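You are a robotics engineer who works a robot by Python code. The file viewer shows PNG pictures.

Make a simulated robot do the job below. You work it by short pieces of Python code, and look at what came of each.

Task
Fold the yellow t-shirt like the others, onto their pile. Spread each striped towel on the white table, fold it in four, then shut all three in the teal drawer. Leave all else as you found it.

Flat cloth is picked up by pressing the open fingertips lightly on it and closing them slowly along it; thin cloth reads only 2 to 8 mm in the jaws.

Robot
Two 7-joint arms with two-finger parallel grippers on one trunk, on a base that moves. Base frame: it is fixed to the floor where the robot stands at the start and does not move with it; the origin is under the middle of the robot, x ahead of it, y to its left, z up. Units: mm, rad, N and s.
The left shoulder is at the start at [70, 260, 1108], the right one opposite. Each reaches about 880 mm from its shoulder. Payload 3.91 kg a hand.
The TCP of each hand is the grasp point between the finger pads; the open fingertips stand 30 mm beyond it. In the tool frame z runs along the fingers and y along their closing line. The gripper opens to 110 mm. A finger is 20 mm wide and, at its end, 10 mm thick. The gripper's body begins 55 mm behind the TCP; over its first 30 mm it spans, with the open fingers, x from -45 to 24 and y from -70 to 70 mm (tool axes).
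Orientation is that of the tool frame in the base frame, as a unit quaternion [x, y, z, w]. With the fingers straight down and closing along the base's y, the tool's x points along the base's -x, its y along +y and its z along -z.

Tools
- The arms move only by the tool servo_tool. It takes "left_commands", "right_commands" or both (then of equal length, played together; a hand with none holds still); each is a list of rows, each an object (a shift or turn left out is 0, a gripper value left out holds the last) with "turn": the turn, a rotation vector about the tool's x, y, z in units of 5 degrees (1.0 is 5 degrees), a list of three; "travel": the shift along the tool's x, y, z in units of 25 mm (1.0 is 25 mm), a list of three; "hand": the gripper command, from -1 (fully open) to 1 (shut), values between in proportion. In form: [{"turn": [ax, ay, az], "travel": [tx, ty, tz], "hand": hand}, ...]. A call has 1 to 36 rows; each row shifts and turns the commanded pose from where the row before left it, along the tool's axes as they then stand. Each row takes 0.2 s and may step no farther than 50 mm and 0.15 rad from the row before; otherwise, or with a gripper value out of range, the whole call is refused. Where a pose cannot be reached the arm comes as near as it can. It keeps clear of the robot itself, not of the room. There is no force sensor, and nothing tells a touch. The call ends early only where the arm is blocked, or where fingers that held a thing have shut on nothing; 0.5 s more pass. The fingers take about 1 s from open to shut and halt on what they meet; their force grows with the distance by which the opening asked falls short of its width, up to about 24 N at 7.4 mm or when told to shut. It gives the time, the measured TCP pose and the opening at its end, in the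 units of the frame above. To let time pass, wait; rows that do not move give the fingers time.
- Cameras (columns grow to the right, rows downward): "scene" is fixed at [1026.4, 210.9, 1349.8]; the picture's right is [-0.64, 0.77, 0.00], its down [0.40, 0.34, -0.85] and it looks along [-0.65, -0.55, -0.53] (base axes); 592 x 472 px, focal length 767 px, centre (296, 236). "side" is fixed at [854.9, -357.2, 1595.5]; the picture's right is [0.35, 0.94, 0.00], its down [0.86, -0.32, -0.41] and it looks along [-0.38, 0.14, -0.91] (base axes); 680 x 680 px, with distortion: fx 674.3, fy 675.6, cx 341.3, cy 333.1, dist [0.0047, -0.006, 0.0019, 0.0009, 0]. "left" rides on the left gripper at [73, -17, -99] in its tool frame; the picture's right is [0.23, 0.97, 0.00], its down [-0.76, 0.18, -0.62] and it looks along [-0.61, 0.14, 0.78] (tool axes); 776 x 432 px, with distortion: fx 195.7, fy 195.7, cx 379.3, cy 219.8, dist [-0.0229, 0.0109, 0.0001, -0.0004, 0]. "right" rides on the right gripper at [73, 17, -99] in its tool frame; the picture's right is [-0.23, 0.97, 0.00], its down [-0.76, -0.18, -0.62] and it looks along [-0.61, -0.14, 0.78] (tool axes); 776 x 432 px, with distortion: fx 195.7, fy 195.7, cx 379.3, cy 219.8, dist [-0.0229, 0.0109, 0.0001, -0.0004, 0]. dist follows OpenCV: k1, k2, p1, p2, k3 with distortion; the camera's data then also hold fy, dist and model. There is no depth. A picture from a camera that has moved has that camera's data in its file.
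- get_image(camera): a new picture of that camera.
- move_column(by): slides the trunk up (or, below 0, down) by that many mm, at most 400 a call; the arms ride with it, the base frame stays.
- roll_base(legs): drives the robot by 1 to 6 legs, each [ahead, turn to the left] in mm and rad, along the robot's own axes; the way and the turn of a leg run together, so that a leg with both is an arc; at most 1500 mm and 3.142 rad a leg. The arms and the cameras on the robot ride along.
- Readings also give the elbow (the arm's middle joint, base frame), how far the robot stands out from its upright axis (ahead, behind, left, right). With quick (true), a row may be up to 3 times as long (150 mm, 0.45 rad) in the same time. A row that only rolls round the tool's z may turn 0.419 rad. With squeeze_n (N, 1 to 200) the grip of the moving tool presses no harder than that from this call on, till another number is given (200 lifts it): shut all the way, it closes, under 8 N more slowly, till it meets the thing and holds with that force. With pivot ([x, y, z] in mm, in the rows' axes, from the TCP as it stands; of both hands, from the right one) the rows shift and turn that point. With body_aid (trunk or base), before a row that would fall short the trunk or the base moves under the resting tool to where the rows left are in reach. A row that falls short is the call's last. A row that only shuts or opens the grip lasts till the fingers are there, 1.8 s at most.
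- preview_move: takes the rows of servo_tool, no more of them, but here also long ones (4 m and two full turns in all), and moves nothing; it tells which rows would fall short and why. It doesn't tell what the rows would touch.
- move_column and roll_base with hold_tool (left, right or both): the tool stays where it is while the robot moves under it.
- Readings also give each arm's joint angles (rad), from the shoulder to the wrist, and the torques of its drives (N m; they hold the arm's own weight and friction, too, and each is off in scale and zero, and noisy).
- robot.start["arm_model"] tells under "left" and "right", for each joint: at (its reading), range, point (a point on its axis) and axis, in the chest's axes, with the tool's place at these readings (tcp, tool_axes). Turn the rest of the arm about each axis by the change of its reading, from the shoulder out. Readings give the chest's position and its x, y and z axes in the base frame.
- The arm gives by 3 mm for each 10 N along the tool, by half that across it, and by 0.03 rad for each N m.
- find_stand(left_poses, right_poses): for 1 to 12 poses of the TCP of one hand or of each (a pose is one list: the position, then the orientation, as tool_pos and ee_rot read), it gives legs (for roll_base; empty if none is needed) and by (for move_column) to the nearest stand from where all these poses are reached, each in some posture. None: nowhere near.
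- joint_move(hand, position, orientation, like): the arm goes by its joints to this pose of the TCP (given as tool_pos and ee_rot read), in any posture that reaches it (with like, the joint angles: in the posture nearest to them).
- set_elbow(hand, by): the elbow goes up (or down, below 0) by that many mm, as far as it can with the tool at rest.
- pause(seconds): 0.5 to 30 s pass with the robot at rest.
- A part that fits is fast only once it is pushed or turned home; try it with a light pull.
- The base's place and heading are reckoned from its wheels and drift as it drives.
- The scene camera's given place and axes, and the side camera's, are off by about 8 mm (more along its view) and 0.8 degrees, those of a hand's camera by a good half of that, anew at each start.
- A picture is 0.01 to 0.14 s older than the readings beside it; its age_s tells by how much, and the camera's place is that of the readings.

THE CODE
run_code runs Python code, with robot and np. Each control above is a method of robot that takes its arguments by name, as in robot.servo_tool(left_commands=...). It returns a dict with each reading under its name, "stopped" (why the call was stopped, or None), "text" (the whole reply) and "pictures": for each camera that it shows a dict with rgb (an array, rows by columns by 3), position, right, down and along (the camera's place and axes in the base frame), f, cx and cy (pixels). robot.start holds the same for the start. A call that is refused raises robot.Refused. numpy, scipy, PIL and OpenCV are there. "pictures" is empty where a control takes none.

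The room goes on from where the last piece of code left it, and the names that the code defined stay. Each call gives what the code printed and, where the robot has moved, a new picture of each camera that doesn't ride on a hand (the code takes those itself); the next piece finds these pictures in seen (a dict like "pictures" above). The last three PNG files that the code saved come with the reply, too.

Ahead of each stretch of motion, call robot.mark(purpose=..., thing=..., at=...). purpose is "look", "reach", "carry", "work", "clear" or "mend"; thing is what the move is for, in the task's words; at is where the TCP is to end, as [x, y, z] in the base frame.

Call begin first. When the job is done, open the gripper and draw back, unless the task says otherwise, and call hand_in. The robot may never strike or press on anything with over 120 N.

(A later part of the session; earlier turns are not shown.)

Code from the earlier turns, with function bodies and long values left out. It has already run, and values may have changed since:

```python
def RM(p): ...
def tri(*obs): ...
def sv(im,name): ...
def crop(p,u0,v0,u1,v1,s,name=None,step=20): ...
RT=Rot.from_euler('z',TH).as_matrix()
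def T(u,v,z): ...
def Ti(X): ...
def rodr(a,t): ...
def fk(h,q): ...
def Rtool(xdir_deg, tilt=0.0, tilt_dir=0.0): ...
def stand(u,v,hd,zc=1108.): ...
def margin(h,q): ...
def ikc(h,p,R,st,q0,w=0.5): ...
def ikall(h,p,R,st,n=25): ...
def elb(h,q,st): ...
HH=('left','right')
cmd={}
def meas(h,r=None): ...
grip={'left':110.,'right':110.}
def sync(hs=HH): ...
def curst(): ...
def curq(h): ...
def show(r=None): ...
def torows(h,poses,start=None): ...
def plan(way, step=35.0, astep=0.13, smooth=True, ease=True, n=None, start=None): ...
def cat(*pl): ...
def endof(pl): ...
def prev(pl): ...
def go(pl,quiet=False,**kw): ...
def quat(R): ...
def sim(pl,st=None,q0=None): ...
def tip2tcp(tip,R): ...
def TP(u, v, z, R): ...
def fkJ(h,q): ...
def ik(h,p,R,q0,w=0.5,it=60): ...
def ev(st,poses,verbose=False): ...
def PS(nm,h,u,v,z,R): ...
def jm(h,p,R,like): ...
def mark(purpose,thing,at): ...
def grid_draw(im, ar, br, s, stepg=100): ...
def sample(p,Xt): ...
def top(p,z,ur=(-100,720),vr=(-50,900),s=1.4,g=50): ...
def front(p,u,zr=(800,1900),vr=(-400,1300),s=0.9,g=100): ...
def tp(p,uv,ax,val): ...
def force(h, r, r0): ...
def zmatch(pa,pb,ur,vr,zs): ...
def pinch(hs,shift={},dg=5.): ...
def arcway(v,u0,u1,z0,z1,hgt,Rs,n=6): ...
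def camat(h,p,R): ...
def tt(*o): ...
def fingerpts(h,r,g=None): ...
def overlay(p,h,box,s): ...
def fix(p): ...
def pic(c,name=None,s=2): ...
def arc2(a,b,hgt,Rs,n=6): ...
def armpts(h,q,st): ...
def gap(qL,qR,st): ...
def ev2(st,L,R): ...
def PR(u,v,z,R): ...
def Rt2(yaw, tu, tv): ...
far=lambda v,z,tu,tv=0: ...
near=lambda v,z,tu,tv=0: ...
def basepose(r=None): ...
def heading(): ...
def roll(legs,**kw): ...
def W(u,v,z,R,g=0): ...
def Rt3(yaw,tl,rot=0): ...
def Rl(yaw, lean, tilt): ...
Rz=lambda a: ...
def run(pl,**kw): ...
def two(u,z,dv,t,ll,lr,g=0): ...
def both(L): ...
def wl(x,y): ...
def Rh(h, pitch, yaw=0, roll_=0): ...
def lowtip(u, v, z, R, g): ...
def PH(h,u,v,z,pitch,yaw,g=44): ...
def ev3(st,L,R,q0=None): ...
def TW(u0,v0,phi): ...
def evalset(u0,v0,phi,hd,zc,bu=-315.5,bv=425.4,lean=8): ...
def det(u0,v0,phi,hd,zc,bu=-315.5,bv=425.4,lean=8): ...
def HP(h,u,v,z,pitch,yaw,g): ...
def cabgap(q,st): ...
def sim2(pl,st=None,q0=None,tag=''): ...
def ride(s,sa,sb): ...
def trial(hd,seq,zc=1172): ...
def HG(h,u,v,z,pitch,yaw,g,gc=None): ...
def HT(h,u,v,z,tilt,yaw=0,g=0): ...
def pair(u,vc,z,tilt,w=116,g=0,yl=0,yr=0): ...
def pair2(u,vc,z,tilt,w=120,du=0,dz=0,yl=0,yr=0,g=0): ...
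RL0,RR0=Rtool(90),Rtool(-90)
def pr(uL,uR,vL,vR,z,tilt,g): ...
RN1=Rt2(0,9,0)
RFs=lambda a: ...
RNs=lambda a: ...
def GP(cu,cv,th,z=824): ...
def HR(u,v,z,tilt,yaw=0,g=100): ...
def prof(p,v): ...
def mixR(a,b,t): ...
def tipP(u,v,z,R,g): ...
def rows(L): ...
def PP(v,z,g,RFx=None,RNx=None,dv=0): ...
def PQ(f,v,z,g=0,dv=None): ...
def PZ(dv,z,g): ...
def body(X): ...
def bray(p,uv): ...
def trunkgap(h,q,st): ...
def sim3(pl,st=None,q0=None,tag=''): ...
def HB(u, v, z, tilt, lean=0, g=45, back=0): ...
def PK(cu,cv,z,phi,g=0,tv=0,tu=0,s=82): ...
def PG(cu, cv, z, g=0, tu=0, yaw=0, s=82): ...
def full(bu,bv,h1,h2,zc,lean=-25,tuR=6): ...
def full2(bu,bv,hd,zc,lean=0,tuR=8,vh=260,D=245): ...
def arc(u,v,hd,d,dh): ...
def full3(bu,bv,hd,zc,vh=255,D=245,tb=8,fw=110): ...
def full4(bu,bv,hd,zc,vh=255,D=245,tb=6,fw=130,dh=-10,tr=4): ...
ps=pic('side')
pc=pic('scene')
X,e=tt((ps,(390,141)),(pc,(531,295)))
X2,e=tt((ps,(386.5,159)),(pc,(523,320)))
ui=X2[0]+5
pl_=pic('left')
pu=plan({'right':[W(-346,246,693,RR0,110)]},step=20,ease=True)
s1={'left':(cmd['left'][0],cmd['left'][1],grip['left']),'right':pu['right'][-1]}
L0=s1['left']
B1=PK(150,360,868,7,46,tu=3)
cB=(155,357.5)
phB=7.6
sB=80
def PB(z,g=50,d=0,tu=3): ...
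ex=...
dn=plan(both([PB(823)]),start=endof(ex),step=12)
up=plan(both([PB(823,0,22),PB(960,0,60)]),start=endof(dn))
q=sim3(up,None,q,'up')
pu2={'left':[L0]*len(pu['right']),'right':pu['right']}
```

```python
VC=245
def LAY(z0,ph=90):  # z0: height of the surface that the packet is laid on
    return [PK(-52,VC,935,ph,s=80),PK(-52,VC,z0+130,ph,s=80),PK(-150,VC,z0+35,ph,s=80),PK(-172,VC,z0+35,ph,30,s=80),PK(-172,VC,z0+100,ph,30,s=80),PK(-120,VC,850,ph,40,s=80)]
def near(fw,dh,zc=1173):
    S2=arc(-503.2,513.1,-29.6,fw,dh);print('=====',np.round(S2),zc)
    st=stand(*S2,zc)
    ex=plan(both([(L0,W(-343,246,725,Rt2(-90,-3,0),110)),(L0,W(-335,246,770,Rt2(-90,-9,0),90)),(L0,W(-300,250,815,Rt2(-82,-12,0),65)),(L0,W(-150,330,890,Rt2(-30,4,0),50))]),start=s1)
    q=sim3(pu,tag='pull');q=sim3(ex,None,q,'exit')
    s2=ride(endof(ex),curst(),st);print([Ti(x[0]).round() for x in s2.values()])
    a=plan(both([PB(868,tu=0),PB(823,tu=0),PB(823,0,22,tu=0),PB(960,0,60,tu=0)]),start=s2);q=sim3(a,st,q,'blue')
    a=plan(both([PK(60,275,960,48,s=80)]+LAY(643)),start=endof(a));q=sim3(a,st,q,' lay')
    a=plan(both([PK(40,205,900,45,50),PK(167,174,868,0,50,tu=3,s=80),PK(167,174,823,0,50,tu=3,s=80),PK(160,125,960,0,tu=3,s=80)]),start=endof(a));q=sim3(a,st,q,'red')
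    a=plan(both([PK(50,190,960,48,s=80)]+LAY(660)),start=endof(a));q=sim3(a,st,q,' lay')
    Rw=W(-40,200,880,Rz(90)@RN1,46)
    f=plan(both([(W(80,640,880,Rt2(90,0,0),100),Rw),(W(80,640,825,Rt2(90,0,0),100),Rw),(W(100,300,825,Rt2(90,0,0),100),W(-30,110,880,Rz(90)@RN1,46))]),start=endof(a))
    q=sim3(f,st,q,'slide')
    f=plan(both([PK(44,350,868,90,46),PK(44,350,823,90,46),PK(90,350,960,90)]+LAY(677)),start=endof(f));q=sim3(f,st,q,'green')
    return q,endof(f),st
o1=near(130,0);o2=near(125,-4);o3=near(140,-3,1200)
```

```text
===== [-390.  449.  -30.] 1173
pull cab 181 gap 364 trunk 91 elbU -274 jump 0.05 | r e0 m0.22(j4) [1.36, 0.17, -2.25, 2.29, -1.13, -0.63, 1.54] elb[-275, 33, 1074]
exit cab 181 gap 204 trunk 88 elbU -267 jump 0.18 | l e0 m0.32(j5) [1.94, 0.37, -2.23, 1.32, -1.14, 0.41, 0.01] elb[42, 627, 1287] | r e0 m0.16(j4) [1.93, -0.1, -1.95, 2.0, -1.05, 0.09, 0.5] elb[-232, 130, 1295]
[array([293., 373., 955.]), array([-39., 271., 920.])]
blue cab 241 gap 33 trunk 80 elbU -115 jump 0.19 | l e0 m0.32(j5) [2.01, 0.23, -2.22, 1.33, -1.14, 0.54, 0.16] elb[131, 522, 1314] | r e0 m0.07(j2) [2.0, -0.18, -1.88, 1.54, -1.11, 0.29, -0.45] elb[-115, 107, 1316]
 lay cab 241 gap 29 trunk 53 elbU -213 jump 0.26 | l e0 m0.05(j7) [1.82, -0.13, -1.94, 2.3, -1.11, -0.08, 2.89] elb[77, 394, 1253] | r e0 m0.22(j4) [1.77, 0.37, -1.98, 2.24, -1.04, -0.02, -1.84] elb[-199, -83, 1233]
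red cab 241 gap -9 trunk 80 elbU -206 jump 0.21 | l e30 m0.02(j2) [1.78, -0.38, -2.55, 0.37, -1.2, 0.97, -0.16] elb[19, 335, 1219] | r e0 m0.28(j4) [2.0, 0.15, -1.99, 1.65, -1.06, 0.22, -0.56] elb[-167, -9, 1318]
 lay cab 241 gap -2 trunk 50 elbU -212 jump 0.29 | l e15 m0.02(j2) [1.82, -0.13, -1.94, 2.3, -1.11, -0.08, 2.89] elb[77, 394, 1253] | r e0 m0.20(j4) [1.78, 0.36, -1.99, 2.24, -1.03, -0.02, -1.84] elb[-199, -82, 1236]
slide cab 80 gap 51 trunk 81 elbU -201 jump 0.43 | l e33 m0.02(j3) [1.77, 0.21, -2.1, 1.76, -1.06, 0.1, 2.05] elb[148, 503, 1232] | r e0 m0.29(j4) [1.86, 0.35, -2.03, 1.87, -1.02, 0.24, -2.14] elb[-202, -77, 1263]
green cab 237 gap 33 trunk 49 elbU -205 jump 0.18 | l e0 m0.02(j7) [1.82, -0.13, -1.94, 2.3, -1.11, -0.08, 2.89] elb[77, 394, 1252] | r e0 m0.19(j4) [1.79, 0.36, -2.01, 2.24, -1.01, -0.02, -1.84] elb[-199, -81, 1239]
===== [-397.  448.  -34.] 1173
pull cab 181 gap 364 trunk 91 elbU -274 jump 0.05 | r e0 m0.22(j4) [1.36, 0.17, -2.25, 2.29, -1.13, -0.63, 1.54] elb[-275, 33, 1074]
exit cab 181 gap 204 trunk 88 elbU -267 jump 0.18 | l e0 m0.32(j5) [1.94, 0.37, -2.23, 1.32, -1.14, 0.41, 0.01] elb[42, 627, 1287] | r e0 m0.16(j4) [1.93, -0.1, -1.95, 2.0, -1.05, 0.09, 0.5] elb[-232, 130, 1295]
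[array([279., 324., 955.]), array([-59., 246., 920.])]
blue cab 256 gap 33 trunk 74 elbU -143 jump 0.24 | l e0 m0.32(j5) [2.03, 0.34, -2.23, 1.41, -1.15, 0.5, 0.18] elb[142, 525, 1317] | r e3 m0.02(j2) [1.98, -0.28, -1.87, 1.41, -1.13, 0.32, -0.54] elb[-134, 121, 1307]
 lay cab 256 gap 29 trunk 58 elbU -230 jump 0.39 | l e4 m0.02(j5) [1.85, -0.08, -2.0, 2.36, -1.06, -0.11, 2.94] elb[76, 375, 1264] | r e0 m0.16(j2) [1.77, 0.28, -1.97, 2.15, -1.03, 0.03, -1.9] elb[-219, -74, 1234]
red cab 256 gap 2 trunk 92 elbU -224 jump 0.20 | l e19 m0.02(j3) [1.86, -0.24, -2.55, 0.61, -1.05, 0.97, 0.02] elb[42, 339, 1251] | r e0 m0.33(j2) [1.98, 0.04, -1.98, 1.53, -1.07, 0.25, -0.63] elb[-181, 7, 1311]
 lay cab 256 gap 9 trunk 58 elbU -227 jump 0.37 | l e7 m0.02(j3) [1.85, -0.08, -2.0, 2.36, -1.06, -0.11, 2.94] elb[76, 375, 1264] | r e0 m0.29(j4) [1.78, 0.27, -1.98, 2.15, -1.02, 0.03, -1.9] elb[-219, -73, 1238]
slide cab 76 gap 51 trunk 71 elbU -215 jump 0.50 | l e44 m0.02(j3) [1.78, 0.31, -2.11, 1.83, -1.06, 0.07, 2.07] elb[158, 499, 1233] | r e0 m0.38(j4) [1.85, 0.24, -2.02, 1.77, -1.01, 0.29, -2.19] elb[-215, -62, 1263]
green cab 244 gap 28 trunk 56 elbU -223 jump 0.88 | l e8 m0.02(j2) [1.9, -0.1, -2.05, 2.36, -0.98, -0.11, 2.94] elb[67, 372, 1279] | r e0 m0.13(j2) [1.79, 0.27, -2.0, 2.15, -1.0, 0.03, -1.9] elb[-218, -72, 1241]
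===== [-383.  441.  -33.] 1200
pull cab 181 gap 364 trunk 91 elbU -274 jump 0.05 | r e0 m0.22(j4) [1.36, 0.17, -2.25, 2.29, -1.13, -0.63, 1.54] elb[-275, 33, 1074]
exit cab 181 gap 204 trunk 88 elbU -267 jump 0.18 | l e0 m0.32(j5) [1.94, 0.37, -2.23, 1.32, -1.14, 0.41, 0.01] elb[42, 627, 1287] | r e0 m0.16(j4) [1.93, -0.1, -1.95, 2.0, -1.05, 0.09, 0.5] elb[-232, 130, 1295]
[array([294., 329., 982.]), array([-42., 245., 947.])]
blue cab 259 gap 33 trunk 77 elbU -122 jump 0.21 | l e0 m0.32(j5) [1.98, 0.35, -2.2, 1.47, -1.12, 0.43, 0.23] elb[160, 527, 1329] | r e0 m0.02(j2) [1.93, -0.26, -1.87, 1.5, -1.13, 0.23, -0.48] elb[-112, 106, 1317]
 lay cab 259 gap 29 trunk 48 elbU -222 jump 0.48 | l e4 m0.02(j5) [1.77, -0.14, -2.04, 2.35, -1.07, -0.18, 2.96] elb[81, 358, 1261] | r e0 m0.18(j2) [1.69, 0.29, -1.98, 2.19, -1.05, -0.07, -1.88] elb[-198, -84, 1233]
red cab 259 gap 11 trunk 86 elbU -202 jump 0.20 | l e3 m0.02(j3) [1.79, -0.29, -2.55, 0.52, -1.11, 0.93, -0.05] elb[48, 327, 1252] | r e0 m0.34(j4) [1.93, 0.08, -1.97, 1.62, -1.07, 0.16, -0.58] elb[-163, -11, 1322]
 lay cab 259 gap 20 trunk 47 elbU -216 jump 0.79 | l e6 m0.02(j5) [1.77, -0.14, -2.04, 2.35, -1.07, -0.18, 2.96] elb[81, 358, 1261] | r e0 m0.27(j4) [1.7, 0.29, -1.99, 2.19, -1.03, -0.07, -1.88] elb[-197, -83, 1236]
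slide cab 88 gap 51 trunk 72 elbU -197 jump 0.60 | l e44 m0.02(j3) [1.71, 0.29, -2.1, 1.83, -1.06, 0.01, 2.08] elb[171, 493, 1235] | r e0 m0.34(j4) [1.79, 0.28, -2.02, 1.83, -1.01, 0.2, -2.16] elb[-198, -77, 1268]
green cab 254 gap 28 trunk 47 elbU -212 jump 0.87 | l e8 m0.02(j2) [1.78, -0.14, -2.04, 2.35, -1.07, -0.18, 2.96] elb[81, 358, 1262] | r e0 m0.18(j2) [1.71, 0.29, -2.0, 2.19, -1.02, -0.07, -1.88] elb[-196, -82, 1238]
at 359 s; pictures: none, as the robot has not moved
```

```python
def LAY(z0,VC=245,ph=90,u0=-45):
    return [PK(u0-3,VC,935,ph,s=80),PK(u0,VC,z0+135,ph,s=80),PK(u0-95,VC,z0+35,ph,s=80),PK(u0-120,VC,z0+35,ph,30,s=80),PK(u0-120,VC,z0+90,ph,30,s=80),PK(-110,VC,850,ph,40,s=80)]
def near(fw,dh,zc=1173,VC=245):
    S2=arc(-503.2,513.1,-29.6,fw,dh);print('=====',np.round(S2),zc,VC)
    st=stand(*S2,zc);q=qx
    s2=ride(endof(ex),curst(),st)
    a=plan(both([PB(868,tu=0),PB(823,tu=0),PB(823,0,22,tu=0),PK(150,315,890,9,s=80),PK(120,300,960,20,s=80)]),start=s2);q=sim3(a,st,q,'blue')
    a=plan(both([PK(50,275,960,50,s=80)]+LAY(643,VC)),start=endof(a));q=sim3(a,st,q,' lay')
    a=plan(both([PK(40,215,890,45,50),PK(165,174,868,0,50,tu=3,s=80),PK(165,174,823,0,50,tu=3,s=80),PK(165,152,823,0,0,tu=3,s=80),PK(150,150,890,4,tu=3,s=80),PK(110,160,960,18,tu=0,s=80)]),start=endof(a));q=sim3(a,st,q,'red')
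    a=plan(both([PK(40,200,960,50,s=80)]+LAY(660,VC)),start=endof(a));q=sim3(a,st,q,' lay')
ex=plan(both([(L0,W(-343,246,725,Rt2(-90,-3,0),110)),(L0,W(-335,246,770,Rt2(-90,-9,0),90)),(L0,W(-300,250,815,Rt2(-82,-12,0),65)),(L0,W(-150,330,890,Rt2(-30,4,0),50))]),start=s1)
qx=sim3(ex,None,sim3(pu,tag='pull'),'exit')
near(130,0);near(130,0,VC=290);near(130,0,VC=200);near(115,-2);near(145,2)
```

```text
pull cab 181 gap 364 trunk 91 elbU -274 jump 0.05 | r e0 m0.22(j4) [1.36, 0.17, -2.25, 2.29, -1.13, -0.63, 1.54] elb[-275, 33, 1074]
exit cab 181 gap 204 trunk 88 elbU -267 jump 0.18 | l e0 m0.32(j5) [1.94, 0.37, -2.23, 1.32, -1.14, 0.41, 0.01] elb[42, 627, 1287] | r e0 m0.16(j4) [1.93, -0.1, -1.95, 2.0, -1.05, 0.09, 0.5] elb[-232, 130, 1295]
===== [-390.  449.  -30.] 1173 245
blue cab 241 gap 33 trunk 80 elbU -130 jump 0.19 | l e0 m0.32(j5) [2.06, 0.3, -2.18, 1.6, -1.1, 0.45, 0.56] elb[133, 552, 1331] | r e0 m0.07(j2) [2.01, -0.08, -1.86, 1.75, -1.08, 0.24, -0.58] elb[-130, 70, 1324]
 lay cab 241 gap 29 trunk 61 elbU -209 jump 0.26 | l e0 m0.09(j7) [1.82, -0.1, -1.95, 2.3, -1.1, -0.07, 2.85] elb[83, 402, 1254] | r e0 m0.25(j4) [1.77, 0.35, -1.98, 2.2, -1.04, 0.0, -1.86] elb[-197, -80, 1234]
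red cab 241 gap 12 trunk 89 elbU -198 jump 0.27 | l e16 m0.02(j3) [1.95, -0.11, -2.24, 1.02, -1.14, 0.69, 0.41] elb[73, 408, 1295] | r e0 m0.32(j4) [2.01, 0.22, -1.97, 1.8, -1.06, 0.24, -0.79] elb[-184, -28, 1323]
 lay cab 241 gap 30 trunk 58 elbU -210 jump 0.26 | l e0 m0.07(j7) [1.82, -0.1, -1.95, 2.3, -1.1, -0.07, 2.85] elb[83, 402, 1254] | r e0 m0.24(j4) [1.78, 0.35, -1.99, 2.2, -1.02, 0.0, -1.86] elb[-196, -79, 1237]
===== [-390.  449.  -30.] 1173 290
blue cab 241 gap 33 trunk 80 elbU -130 jump 0.19 | l e0 m0.32(j5) [2.06, 0.3, -2.18, 1.6, -1.1, 0.45, 0.56] elb[133, 552, 1331] | r e0 m0.07(j2) [2.01, -0.08, -1.86, 1.75, -1.08, 0.24, -0.58] elb[-130, 70, 1324]
 lay cab 241 gap 25 trunk 40 elbU -180 jump 0.59 | l e5 m0.02(j2) [1.94, -0.13, -2.12, 2.45, -0.9, -0.17, 2.92] elb[69, 403, 1294] | r e0 m0.24(j4) [1.76, 0.23, -1.95, 2.22, -1.03, -0.03, -1.72] elb[-165, -46, 1233]
red cab 241 gap 12 trunk 87 elbU -189 jump 0.27 | l e16 m0.02(j3) [1.95, -0.11, -2.23, 1.02, -1.14, 0.69, 0.41] elb[73, 408, 1295] | r e0 m0.30(j4) [2.01, 0.22, -1.97, 1.8, -1.06, 0.24, -0.79] elb[-184, -28, 1323]
 lay cab 241 gap 31 trunk 40 elbU -209 jump 0.62 | l e7 m0.02(j2) [1.95, -0.13, -2.12, 2.45, -0.9, -0.17, 2.92] elb[69, 402, 1294] | r e0 m0.22(j4) [1.77, 0.23, -1.97, 2.22, -1.02, -0.03, -1.72] elb[-165, -45, 1237]
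===== [-390.  449.  -30.] 1173 200
blue cab 241 gap 33 trunk 80 elbU -130 jump 0.19 | l e0 m0.32(j5) [2.06, 0.3, -2.18, 1.6, -1.1, 0.45, 0.56] elb[133, 552, 1331] | r e0 m0.07(j2) [2.01, -0.08, -1.86, 1.75, -1.08, 0.24, -0.58] elb[-130, 70, 1324]
 lay cab 241 gap 30 trunk 82 elbU -242 jump 0.25 | l e0 m0.12(j2) [1.8, -0.15, -1.92, 2.13, -1.13, -0.0, 2.75] elb[73, 388, 1246] | r e0 m0.29(j4) [1.78, 0.47, -2.0, 2.17, -1.05, 0.04, -2.0] elb[-229, -109, 1233]
red cab 241 gap 12 trunk 89 elbU -225 jump 0.28 | l e16 m0.02(j3) [1.95, -0.11, -2.23, 1.02, -1.15, 0.69, 0.41] elb[73, 408, 1294] | r e0 m0.36(j4) [2.01, 0.22, -1.97, 1.8, -1.06, 0.24, -0.79] elb[-184, -28, 1323]
 lay cab 241 gap 27 trunk 80 elbU -239 jump 0.25 | l e0 m0.12(j2) [1.8, -0.15, -1.92, 2.13, -1.13, -0.0, 2.75] elb[73, 388, 1246] | r e0 m0.28(j4) [1.79, 0.46, -2.02, 2.17, -1.03, 0.04, -2.0] elb[-229, -108, 1236]
===== [-404.  455.  -32.] 1173 245
blue cab 242 gap 33 trunk 76 elbU -149 jump 0.21 | l e0 m0.32(j5) [2.06, 0.33, -2.2, 1.57, -1.12, 0.46, 0.53] elb[127, 551, 1328] | r e0 m0.03(j2) [1.99, -0.12, -1.86, 1.64, -1.09, 0.27, -0.66] elb[-149, 81, 1317]
 lay cab 242 gap 29 trunk 75 elbU -228 jump 0.26 | l e0 m0.11(j7) [1.83, -0.05, -1.98, 2.29, -1.09, -0.07, 2.82] elb[79, 407, 1257] | r e0 m0.31(j2) [1.77, 0.31, -1.98, 2.11, -1.03, 0.05, -1.93] elb[-218, -70, 1234]
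red cab 242 gap -1 trunk 85 elbU -218 jump 0.30 | l e23 m0.02(j3) [1.94, -0.09, -2.26, 0.98, -1.16, 0.7, 0.38] elb[66, 405, 1291] | r e0 m0.38(j2) [2.0, 0.15, -1.97, 1.69, -1.06, 0.28, -0.87] elb[-199, -12, 1318]
 lay cab 242 gap 30 trunk 73 elbU -226 jump 0.26 | l e0 m0.10(j7) [1.83, -0.05, -1.98, 2.29, -1.09, -0.07, 2.82] elb[79, 407, 1257] | r e0 m0.32(j4) [1.78, 0.31, -1.99, 2.11, -1.01, 0.05, -1.93] elb[-217, -69, 1238]
===== [-376.  444.  -28.] 1173 245
blue cab 239 gap 33 trunk 84 elbU -110 jump 0.18 | l e0 m0.32(j5) [2.06, 0.27, -2.17, 1.63, -1.09, 0.45, 0.59] elb[139, 553, 1333] | r e0 m0.11(j2) [2.02, -0.04, -1.87, 1.85, -1.07, 0.22, -0.49] elb[-110, 60, 1330]
 lay cab 239 gap 29 trunk 46 elbU -191 jump 0.26 | l e0 m0.06(j7) [1.81, -0.15, -1.93, 2.3, -1.12, -0.07, 2.87] elb[87, 398, 1250] | r e0 m0.17(j4) [1.77, 0.39, -1.99, 2.29, -1.04, -0.05, -1.78] elb[-174, -89, 1233]
red cab 239 gap 10 trunk 81 elbU -177 jump 0.26 | l e8 m0.02(j2) [1.96, -0.14, -2.21, 1.05, -1.13, 0.68, 0.44] elb[80, 410, 1298] | r e0 m0.23(j4) [2.03, 0.27, -1.97, 1.91, -1.06, 0.21, -0.72] elb[-168, -42, 1327]
 lay cab 239 gap 30 trunk 43 elbU -194 jump 0.26 | l e0 m0.05(j7) [1.81, -0.15, -1.93, 2.3, -1.12, -0.07, 2.87] elb[87, 398, 1250] | r e0 m0.15(j4) [1.78, 0.39, -2.0, 2.29, -1.03, -0.05, -1.78] elb[-174, -88, 1235]
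at 359 s; pictures: none, as the robot has not moved
```

```python
def near(fw,dh,zc=1173,VC=215,tr=7):
    S2=arc(-503.2,513.1,-29.6,fw,dh);print('=====',np.round(S2),zc,VC)
    st=stand(*S2,zc);q=qx
    s2=ride(endof(ex),curst(),st)
    a=plan(both([PB(868,tu=0),PB(823,tu=0),PB(823,0,22,tu=0),PK(150,315,890,9,s=80),PK(120,300,960,20,s=80)]),start=s2);q=sim3(a,st,q,'blue')
    a=plan(both([PK(50,260,960,50,s=80)]+LAY(643,VC)),start=endof(a));q=sim3(a,st,q,' lay')
    a=plan(both([PK(40,205,890,45,50),PK(165,174,868,0,50,tu=tr,s=80),PK(165,174,823,0,50,tu=tr,s=80),PK(165,152,823,0,0,tu=tr,s=80)]),start=endof(a));q=sim3(a,st,q,'red')
    a=plan(both([PK(145,152,885,5,tu=tr,s=80),PK(100,165,960,20,tu=2,s=80)]),start=endof(a));q=sim3(a,st,q,' up')
    a=plan(both([PK(40,190,960,50,s=80)]+LAY(660,VC)),start=endof(a));q=sim3(a,st,q,' lay')
near(140,-1);near(145,-3);near(155,-1)
```

```text
===== [-382.  443.  -31.] 1173 215
blue cab 250 gap 33 trunk 78 elbU -125 jump 0.18 | l e0 m0.32(j5) [2.07, 0.34, -2.18, 1.67, -1.1, 0.43, 0.6] elb[146, 553, 1333] | r e0 m0.05(j2) [2.01, -0.1, -1.85, 1.76, -1.08, 0.24, -0.56] elb[-126, 67, 1324]
 lay cab 250 gap 29 trunk 65 elbU -226 jump 0.25 | l e0 m0.10(j7) [1.8, -0.13, -1.93, 2.23, -1.13, -0.04, 2.85] elb[83, 379, 1249] | r e0 m0.26(j4) [1.77, 0.41, -1.99, 2.2, -1.04, 0.01, -1.93] elb[-213, -103, 1233]
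red cab 250 gap 26 trunk 94 elbU -211 jump 0.25 | l e0 m0.14(j2) [1.59, -0.26, -2.33, 0.51, -1.13, 0.54, -0.12] elb[61, 346, 1159] | r e0 m0.33(j4) [1.69, 0.09, -2.0, 1.65, -1.0, -0.15, -0.56] elb[-132, -14, 1206]
 up cab 250 gap 31 trunk 96 elbU -188 jump 0.17 | l e0 m0.17(j2) [2.0, -0.04, -2.19, 1.24, -1.11, 0.58, 0.59] elb[93, 420, 1314] | r e0 m0.40(j5) [2.0, 0.24, -1.93, 1.89, -1.06, 0.19, -0.78] elb[-188, -44, 1320]
 lay cab 250 gap 30 trunk 63 elbU -223 jump 0.25 | l e0 m0.09(j7) [1.8, -0.13, -1.93, 2.23, -1.13, -0.04, 2.85] elb[84, 379, 1249] | r e0 m0.25(j4) [1.78, 0.4, -2.0, 2.2, -1.03, 0.02, -1.93] elb[-212, -102, 1236]
===== [-379.  438.  -33.] 1173 215
blue cab 262 gap 33 trunk 74 elbU -129 jump 0.19 | l e0 m0.32(j5) [2.09, 0.41, -2.18, 1.74, -1.11, 0.4, 0.63] elb[157, 554, 1335] | r e0 m0.02(j2) [2.0, -0.14, -1.83, 1.73, -1.09, 0.24, -0.58] elb[-129, 68, 1321]
 lay cab 262 gap 29 trunk 61 elbU -229 jump 0.26 | l e0 m0.04(j7) [1.81, -0.12, -1.94, 2.28, -1.11, -0.06, 2.91] elb[88, 363, 1252] | r e0 m0.28(j4) [1.77, 0.36, -1.98, 2.18, -1.04, 0.02, -1.94] elb[-215, -102, 1234]
red cab 262 gap 26 trunk 104 elbU -213 jump 0.25 | l e0 m0.22(j7) [1.64, -0.13, -2.23, 0.74, -1.13, 0.4, -0.04] elb[95, 358, 1179] | r e0 m0.35(j4) [1.68, 0.04, -1.99, 1.62, -1.01, -0.14, -0.57] elb[-135, -12, 1204]
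 up cab 262 gap 31 trunk 109 elbU -190 jump 0.16 | l e0 m0.29(j2) [2.02, 0.03, -2.19, 1.34, -1.1, 0.54, 0.64] elb[108, 421, 1321] | r e0 m0.40(j5) [2.0, 0.19, -1.91, 1.87, -1.06, 0.19, -0.79] elb[-191, -42, 1319]
 lay cab 262 gap 30 trunk 59 elbU -225 jump 0.25 | l e0 m0.02(j7) [1.81, -0.12, -1.94, 2.28, -1.11, -0.06, 2.91] elb[88, 363, 1252] | r e0 m0.26(j4) [1.78, 0.36, -2.0, 2.18, -1.02, 0.02, -1.94] elb[-214, -101, 1237]
===== [-369.  435.  -31.] 1173 215
blue cab 258 gap 33 trunk 77 elbU -113 jump 0.17 | l e0 m0.33(j5) [2.09, 0.36, -2.17, 1.75, -1.09, 0.41, 0.65] elb[159, 554, 1337] | r e0 m0.04(j2) [2.02, -0.1, -1.83, 1.81, -1.08, 0.22, -0.51] elb[-114, 61, 1326]
 lay cab 258 gap 29 trunk 51 elbU -215 jump 0.26 | l e0 m0.04(j7) [1.8, -0.16, -1.92, 2.27, -1.13, -0.06, 2.91] elb[89, 364, 1248] | r e0 m0.21(j4) [1.77, 0.4, -1.99, 2.25, -1.04, -0.01, -1.88] elb[-199, -110, 1233]
red cab 258 gap 26 trunk 97 elbU -197 jump 0.25 | l e0 m0.22(j7) [1.64, -0.18, -2.23, 0.73, -1.13, 0.41, -0.03] elb[95, 358, 1178] | r e0 m0.27(j4) [1.7, 0.09, -2.0, 1.71, -1.0, -0.17, -0.5] elb[-119, -21, 1209]
 up cab 258 gap 31 trunk 104 elbU -177 jump 0.16 | l e0 m0.24(j2) [2.02, -0.01, -2.18, 1.33, -1.1, 0.55, 0.65] elb[108, 421, 1321] | r e0 m0.40(j5) [2.01, 0.24, -1.92, 1.95, -1.06, 0.17, -0.73] elb[-177, -53, 1322]
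 lay cab 258 gap 30 trunk 48 elbU -210 jump 0.25 | l e0 m0.03(j7) [1.8, -0.16, -1.92, 2.27, -1.13, -0.06, 2.91] elb[90, 364, 1248] | r e0 m0.20(j4) [1.78, 0.4, -2.0, 2.25, -1.03, -0.01, -1.88] elb[-198, -109, 1236]
at 359 s; pictures: none, as the robot has not moved
```

```python
mark('work','teal drawer: pull open',TP(-346,246,693,RR0))
pu=plan({'right':[W(-346,246,693,RR0,110)]},step=20)
run(pu)
assert abs((meas('right')[0]-cmd['right'][0])@RT)[0]<3
mark('clear','teal drawer handle',TP(-150,330,890,Rt2(-30,4,0)))
ex=plan({'right':[W(-344,246,727,Rt2(-90,-3,0),110),W(-341,246,772,Rt2(-90,-9,0),90),W(-314,250,818,Rt2(-82,-12,0),65),W(-150,330,890,Rt2(-30,4,0),50)]})
sim3(ex,tag='exit');run(ex,quiet=True)
mark('reach','blue striped towel: folded edge',PB(823,tu=0)[0][0])
r=roll([[140,np.radians(-1)]])
a=plan(both([PB(870,tu=0)]));sim3(a,tag='to blue');run(a)
ps=pic('side');pl_=pic('left');pr_=pic('right')
sv(np.hstack([top(pl_,832,(-20,330),(240,440),3,20),top(pr_,832,(-20,330),(240,440),3,20)]),'b.png')
sv(np.vstack([np.asarray(pl_['rgb']),np.asarray(pr_['rgb'])]).astype(np.uint8),'c.png')
```

```text
preview 4 rows: every row is in reach
left T [180.2 429.7 955.7] err [ 0.3 -0.1  0.2] rot 0.3 open 46.0 q [1.94, 0.37, -2.22, 1.32, -1.15, 0.4, 0.0] elb [  43.  627. 1287.] tq [22.5, -2.75, 6.51, -2.72, -0.1, -0.24, -0.08]
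right T [-345.5  246.   723.7] err [0.5 0.  0.7] rot 0.4 open 109.9 q [1.35, 0.17, -2.24, 2.3, -1.15, -0.63, 1.54] elb [-277.   32. 1072.] tq [15.92, -0.9, 2.92, 3.79, -0.18, 0.51, 0.16]
t 360.4 base [-503.2  513.1] -29.6 chest z 1174.2
exit cab 182 gap 204 trunk 88 elbU -267 jump 0.18 | r e0 m0.13(j4) [1.93, -0.1, -1.95, 2.0, -1.05, 0.09, 0.5] elb[-231, 130, 1296]
preview 13 rows: every row is in reach
to blue cab 255 gap 33 trunk 77 elbU -114 jump 0.16 | l e0 m0.32(j5) [1.87, 0.47, -2.18, 1.61, -1.09, 0.25, 0.22] elb[176, 580, 1261] | r e0 m0.04(j2) [1.78, -0.36, -1.87, 1.45, -1.15, 0.09, -0.4] elb[-84, 147, 1235]
preview 7 rows: every row is in reach
left T [234.6 368.  899.6] err [ 0.3 -0.1 -0.4] rot 0.2 open 49.0 q [1.86, 0.48, -2.15, 1.61, -1.12, 0.24, 0.21] elb [ 178.  582. 1256.] tq [20.99, -3.94, 7.06, -1.48, -0.2, -0.13, -0.1]
right T [ 71.8 345.6 900.9] err [ 0.7 -0.7 -0.3] rot 0.2 open 50.1 q [1.85, -0.39, -1.97, 1.48, -1.03, 0.15, -0.34] elb [ -87.  155. 1256.] tq [19.74, 2.89, 5.34, -2.53, 0.04, -0.33, 0.07]
t 367.5 base [-381.4  438.6] -30.6 chest z 1173.2
at 368 s; pictures: scene, side, b.png, c.png
```

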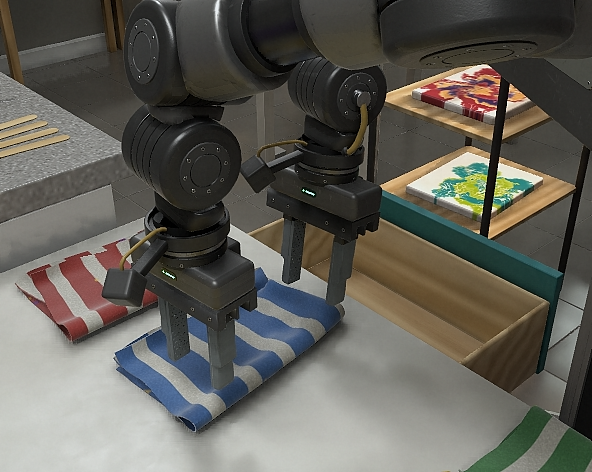

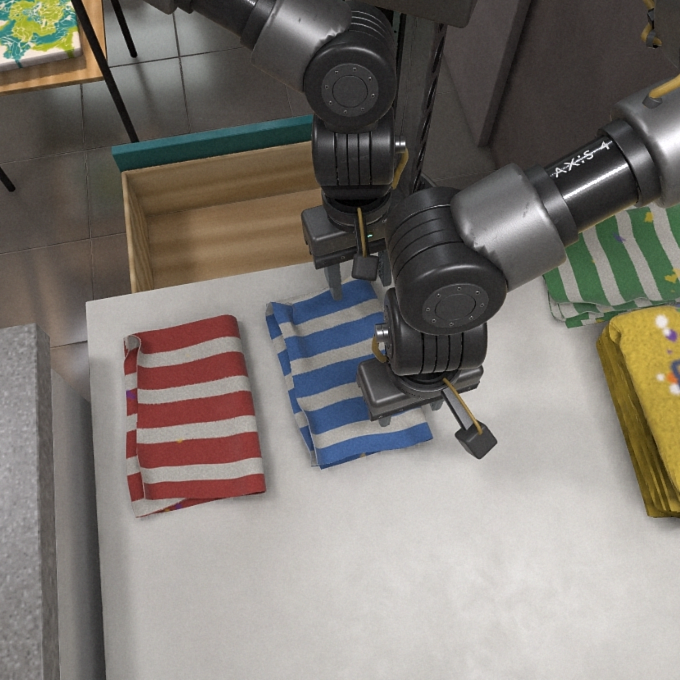

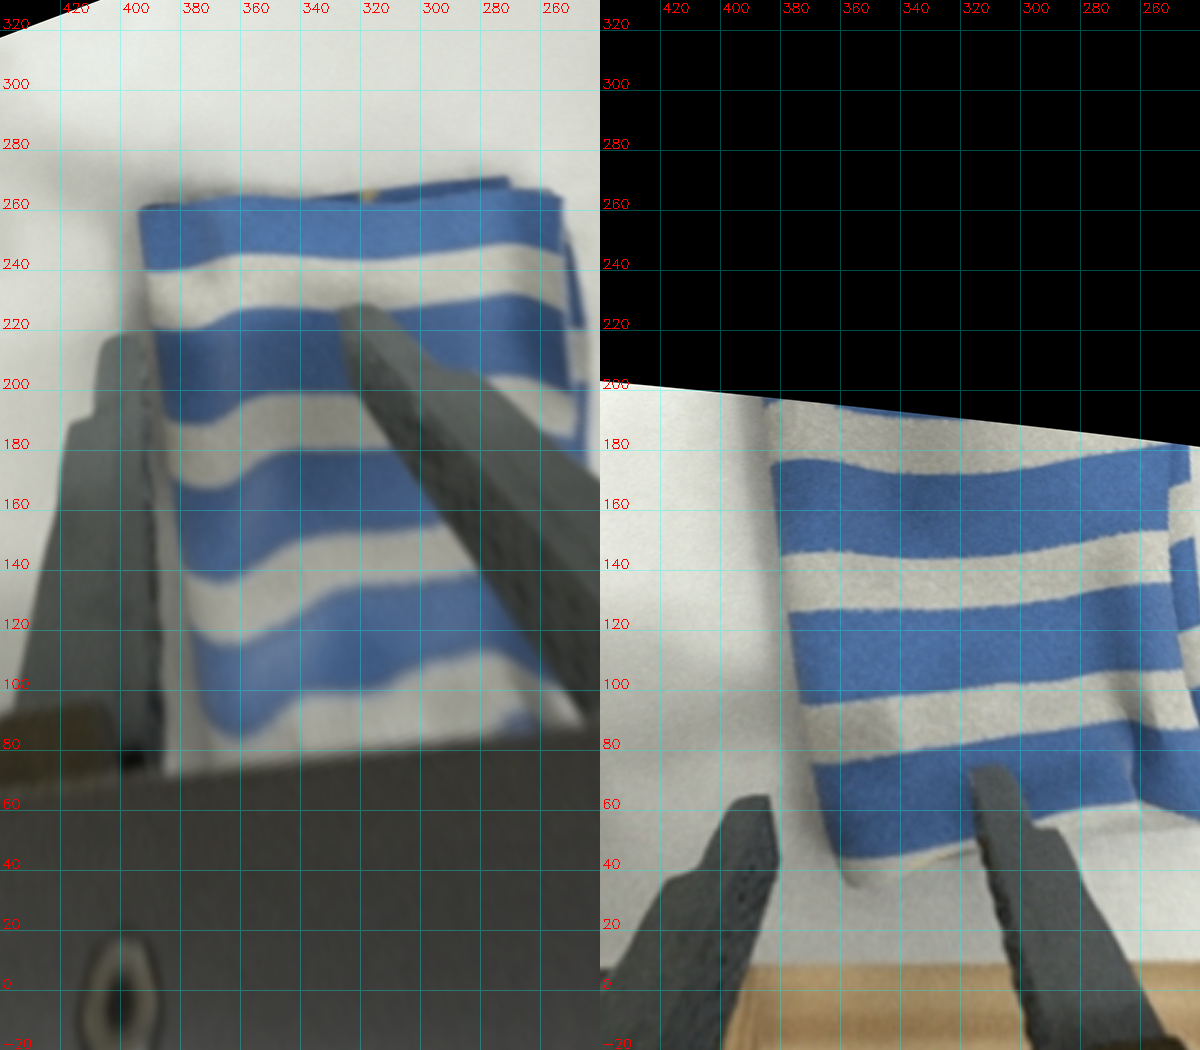

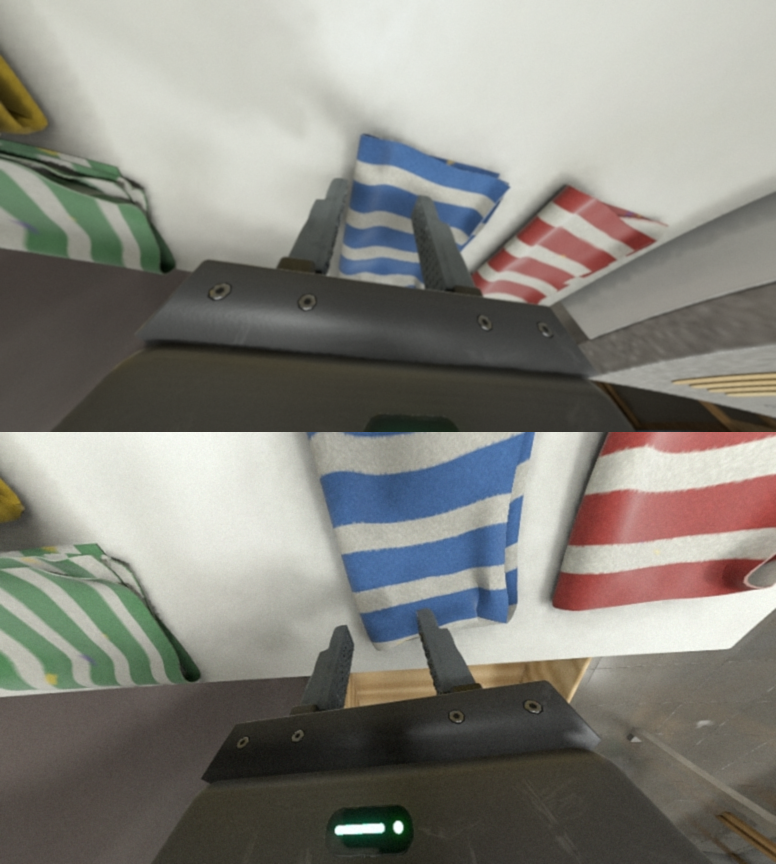

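```python
cB=(146,358);sB=79
dn=plan(both([PB(848,tu=0),PB(823,tu=0)]),step=14)
sim3(dn,tag='dn');run(dn)
pl_=pic('left');pr_=pic('right')
sv(np.vstack([crop(pl_,280,110,500,270,4),crop(pr_,280,110,500,270,4)]),'c.png')
crop(pic('scene'),90,230,390,460,3.6,'b.png')
```

```text
dn cab 255 gap 31 trunk 77 elbU -82 jump 0.12 | l e0 m0.37(j5) [1.78, 0.47, -2.18, 1.61, -1.05, 0.16, 0.23] elb[183, 575, 1228] | r e0 m0.04(j2) [1.65, -0.36, -1.89, 1.44, -1.17, -0.02, -0.43] elb[-79, 143, 1191]
preview 5 rows: every row is in reach
left T [224.8 368.3 854.1] err [ 0.5 -0.1  1.1] rot 0.4 open 49.0 q [1.77, 0.47, -2.15, 1.61, -1.07, 0.16, 0.22] elb [ 183.  577. 1225.] tq [19.33, -2.25, 6.31, -0.52, -0.06, -0.19, -0.01]
right T [ 63.6 346.7 855.2] err [ 0.6 -0.2  1. ] rot 0.1 open 50.1 q [1.74, -0.39, -2.0, 1.46, -1.04, 0.05, -0.36] elb [ -80.  154. 1216.] tq [18.58, 0.96, 5.87, -1.43, -0.09, -0.18, 0.16]
t 369.0 base [-381.4  438.6] -30.6 chest z 1172.6
at 369 s; pictures: scene, side, c.png, b.png
```

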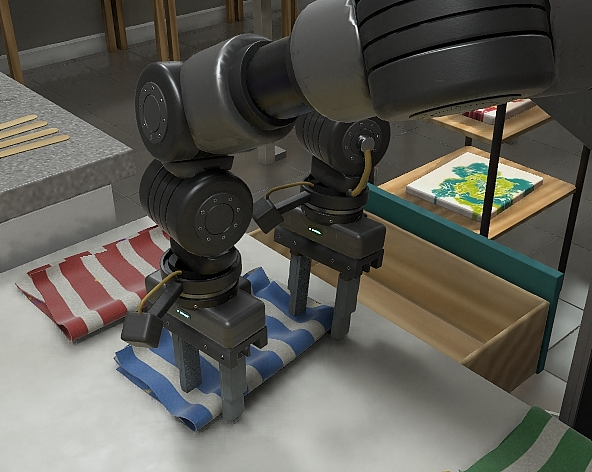

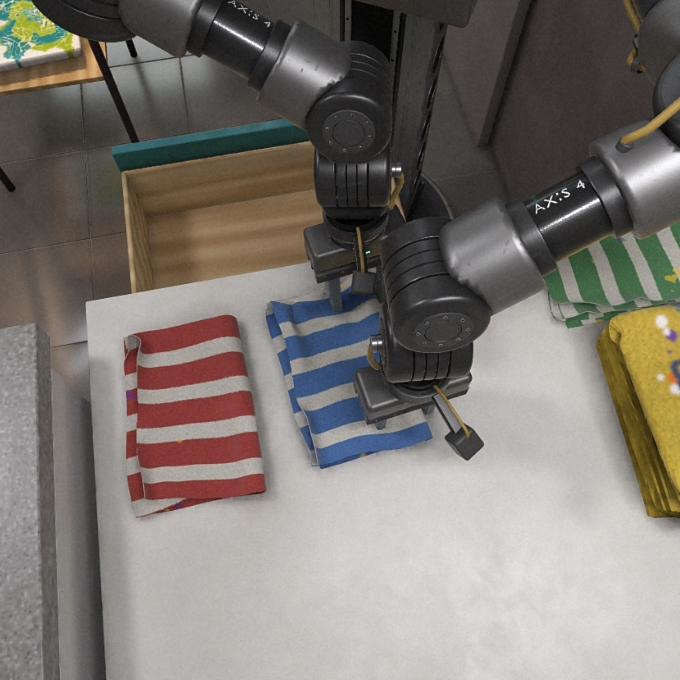

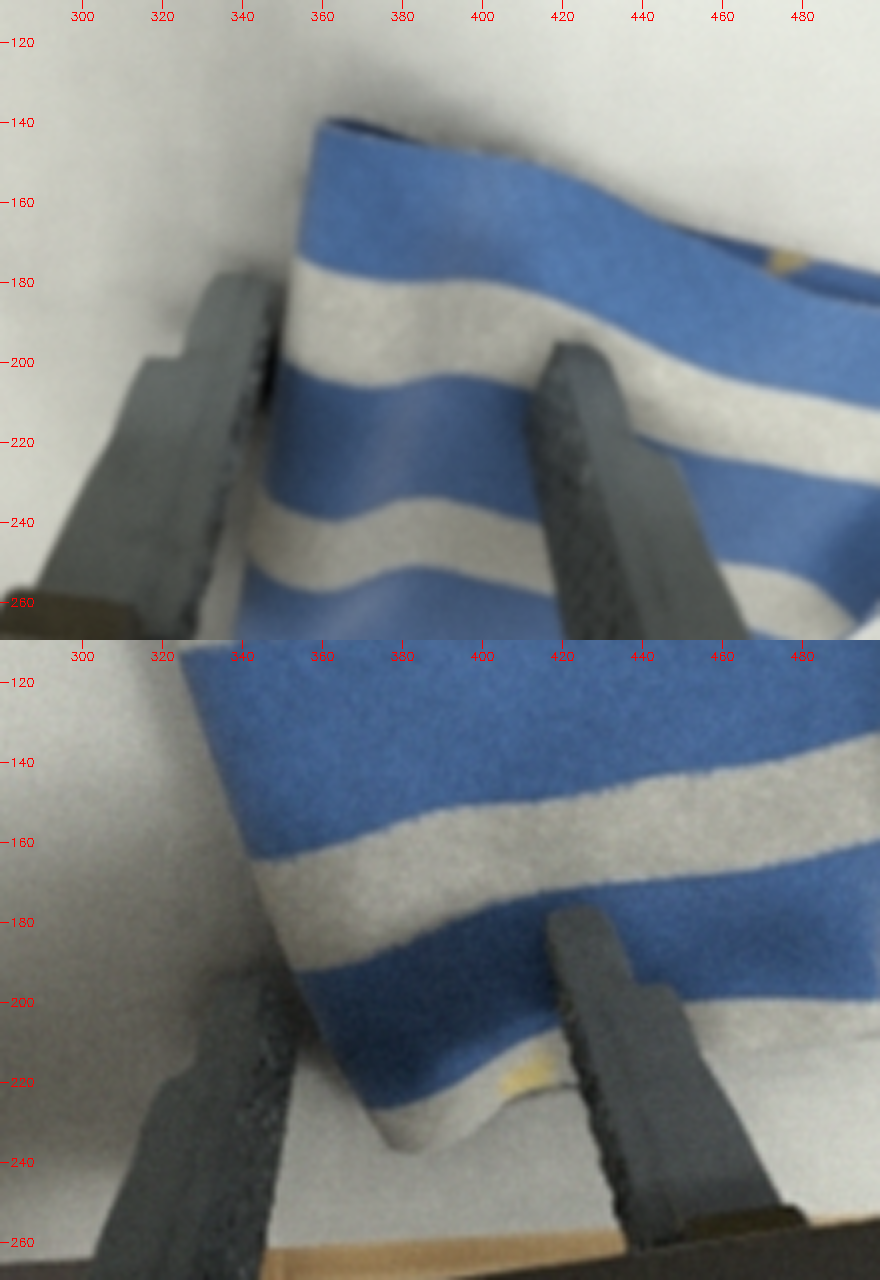

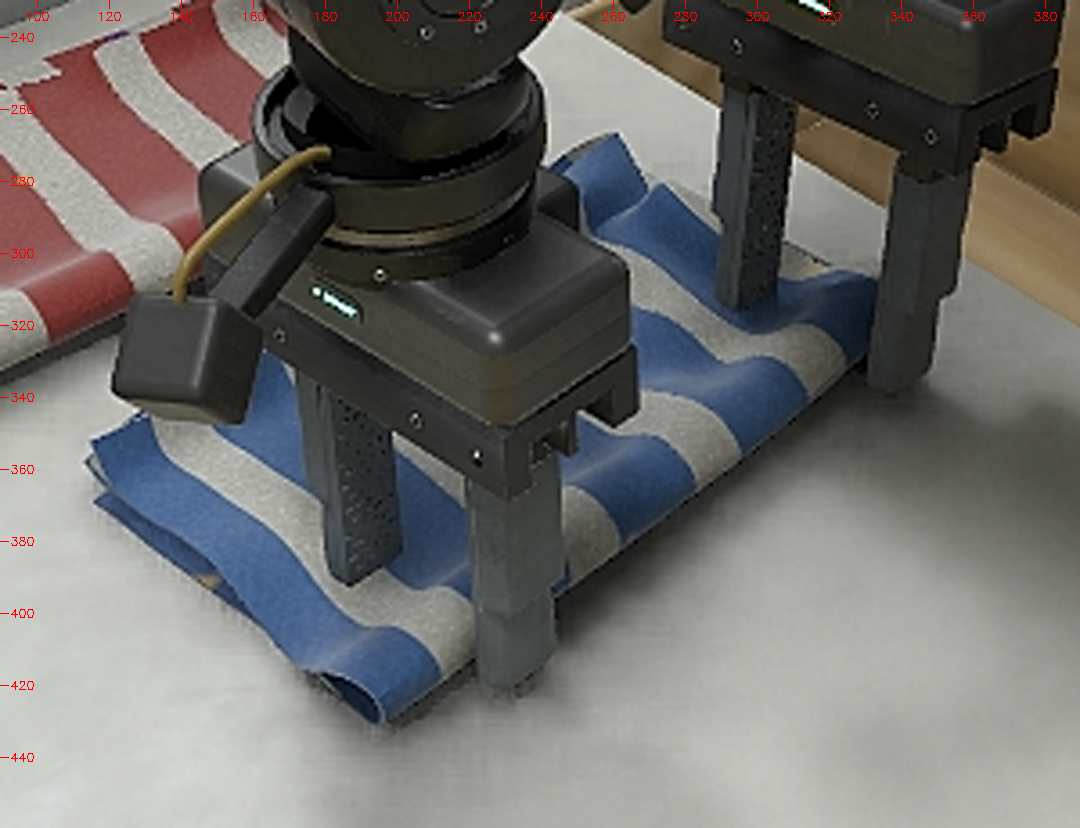

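```python
sh=(24*np.sin(np.radians(phB)),-24*np.cos(np.radians(phB)),-1)
go(pinch(HH,{'left':sh,'right':sh},dg=5))
mark('carry','blue striped towel: into the teal drawer',PK(-150,215,680,90)[0][0])
go(plan(both([PB(858,0,26,tu=0)]),step=14))
pl_=pic('left');pr_=pic('right')
sv(np.vstack([crop(pl_,280,110,500,270,4),crop(pr_,280,110,500,270,4)]),'c.png')
crop(pic('scene'),90,230,390,460,3.6,'b.png')
```

```text
left T [226.7 346.7 854. ] err [-0.4 -0.4  1.9] rot 0.4 open 12.7 q [1.76, 0.42, -2.16, 1.54, -1.06, 0.19, 0.22] elb [ 180.  555. 1225.] tq [19.16, -2.73, 6.49, -1.58, 0.23, -0.5, -0.1]
right T [ 67.  326.1 855.3] err [1.1 0.6 2. ] rot 0.4 open 6.7 q [1.74, -0.34, -2.01, 1.48, -1.03, 0.05, -0.39] elb [ -82.  135. 1217.] tq [18.0, 1.82, 3.8, -0.96, -0.4, 0.03, 0.08]
t 371.2 base [-381.4  438.6] -30.6 chest z 1173.6
left T [228.3 342.2 887.5] err [ 0.6 -0.5 -0.5] rot 0.4 open 12.7 q [1.82, 0.42, -2.14, 1.55, -1.11, 0.24, 0.23] elb [ 177.  557. 1246.] tq [21.46, -1.93, 7.46, -1.85, -0.1, -0.38, -0.02]
right T [ 66.7 320.4 888.6] err [ 0.2 -0.8 -0.6] rot 0.1 open 4.8 q [1.8, -0.32, -1.96, 1.53, -1.06, 0.09, -0.38] elb [ -86.  127. 1242.] tq [19.74, 3.24, 6.02, -1.12, -0.01, -0.11, 0.11]
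t 373.3 base [-381.4  438.6] -30.6 chest z 1173.6
at 373 s; pictures: scene, side, c.png, b.png
```

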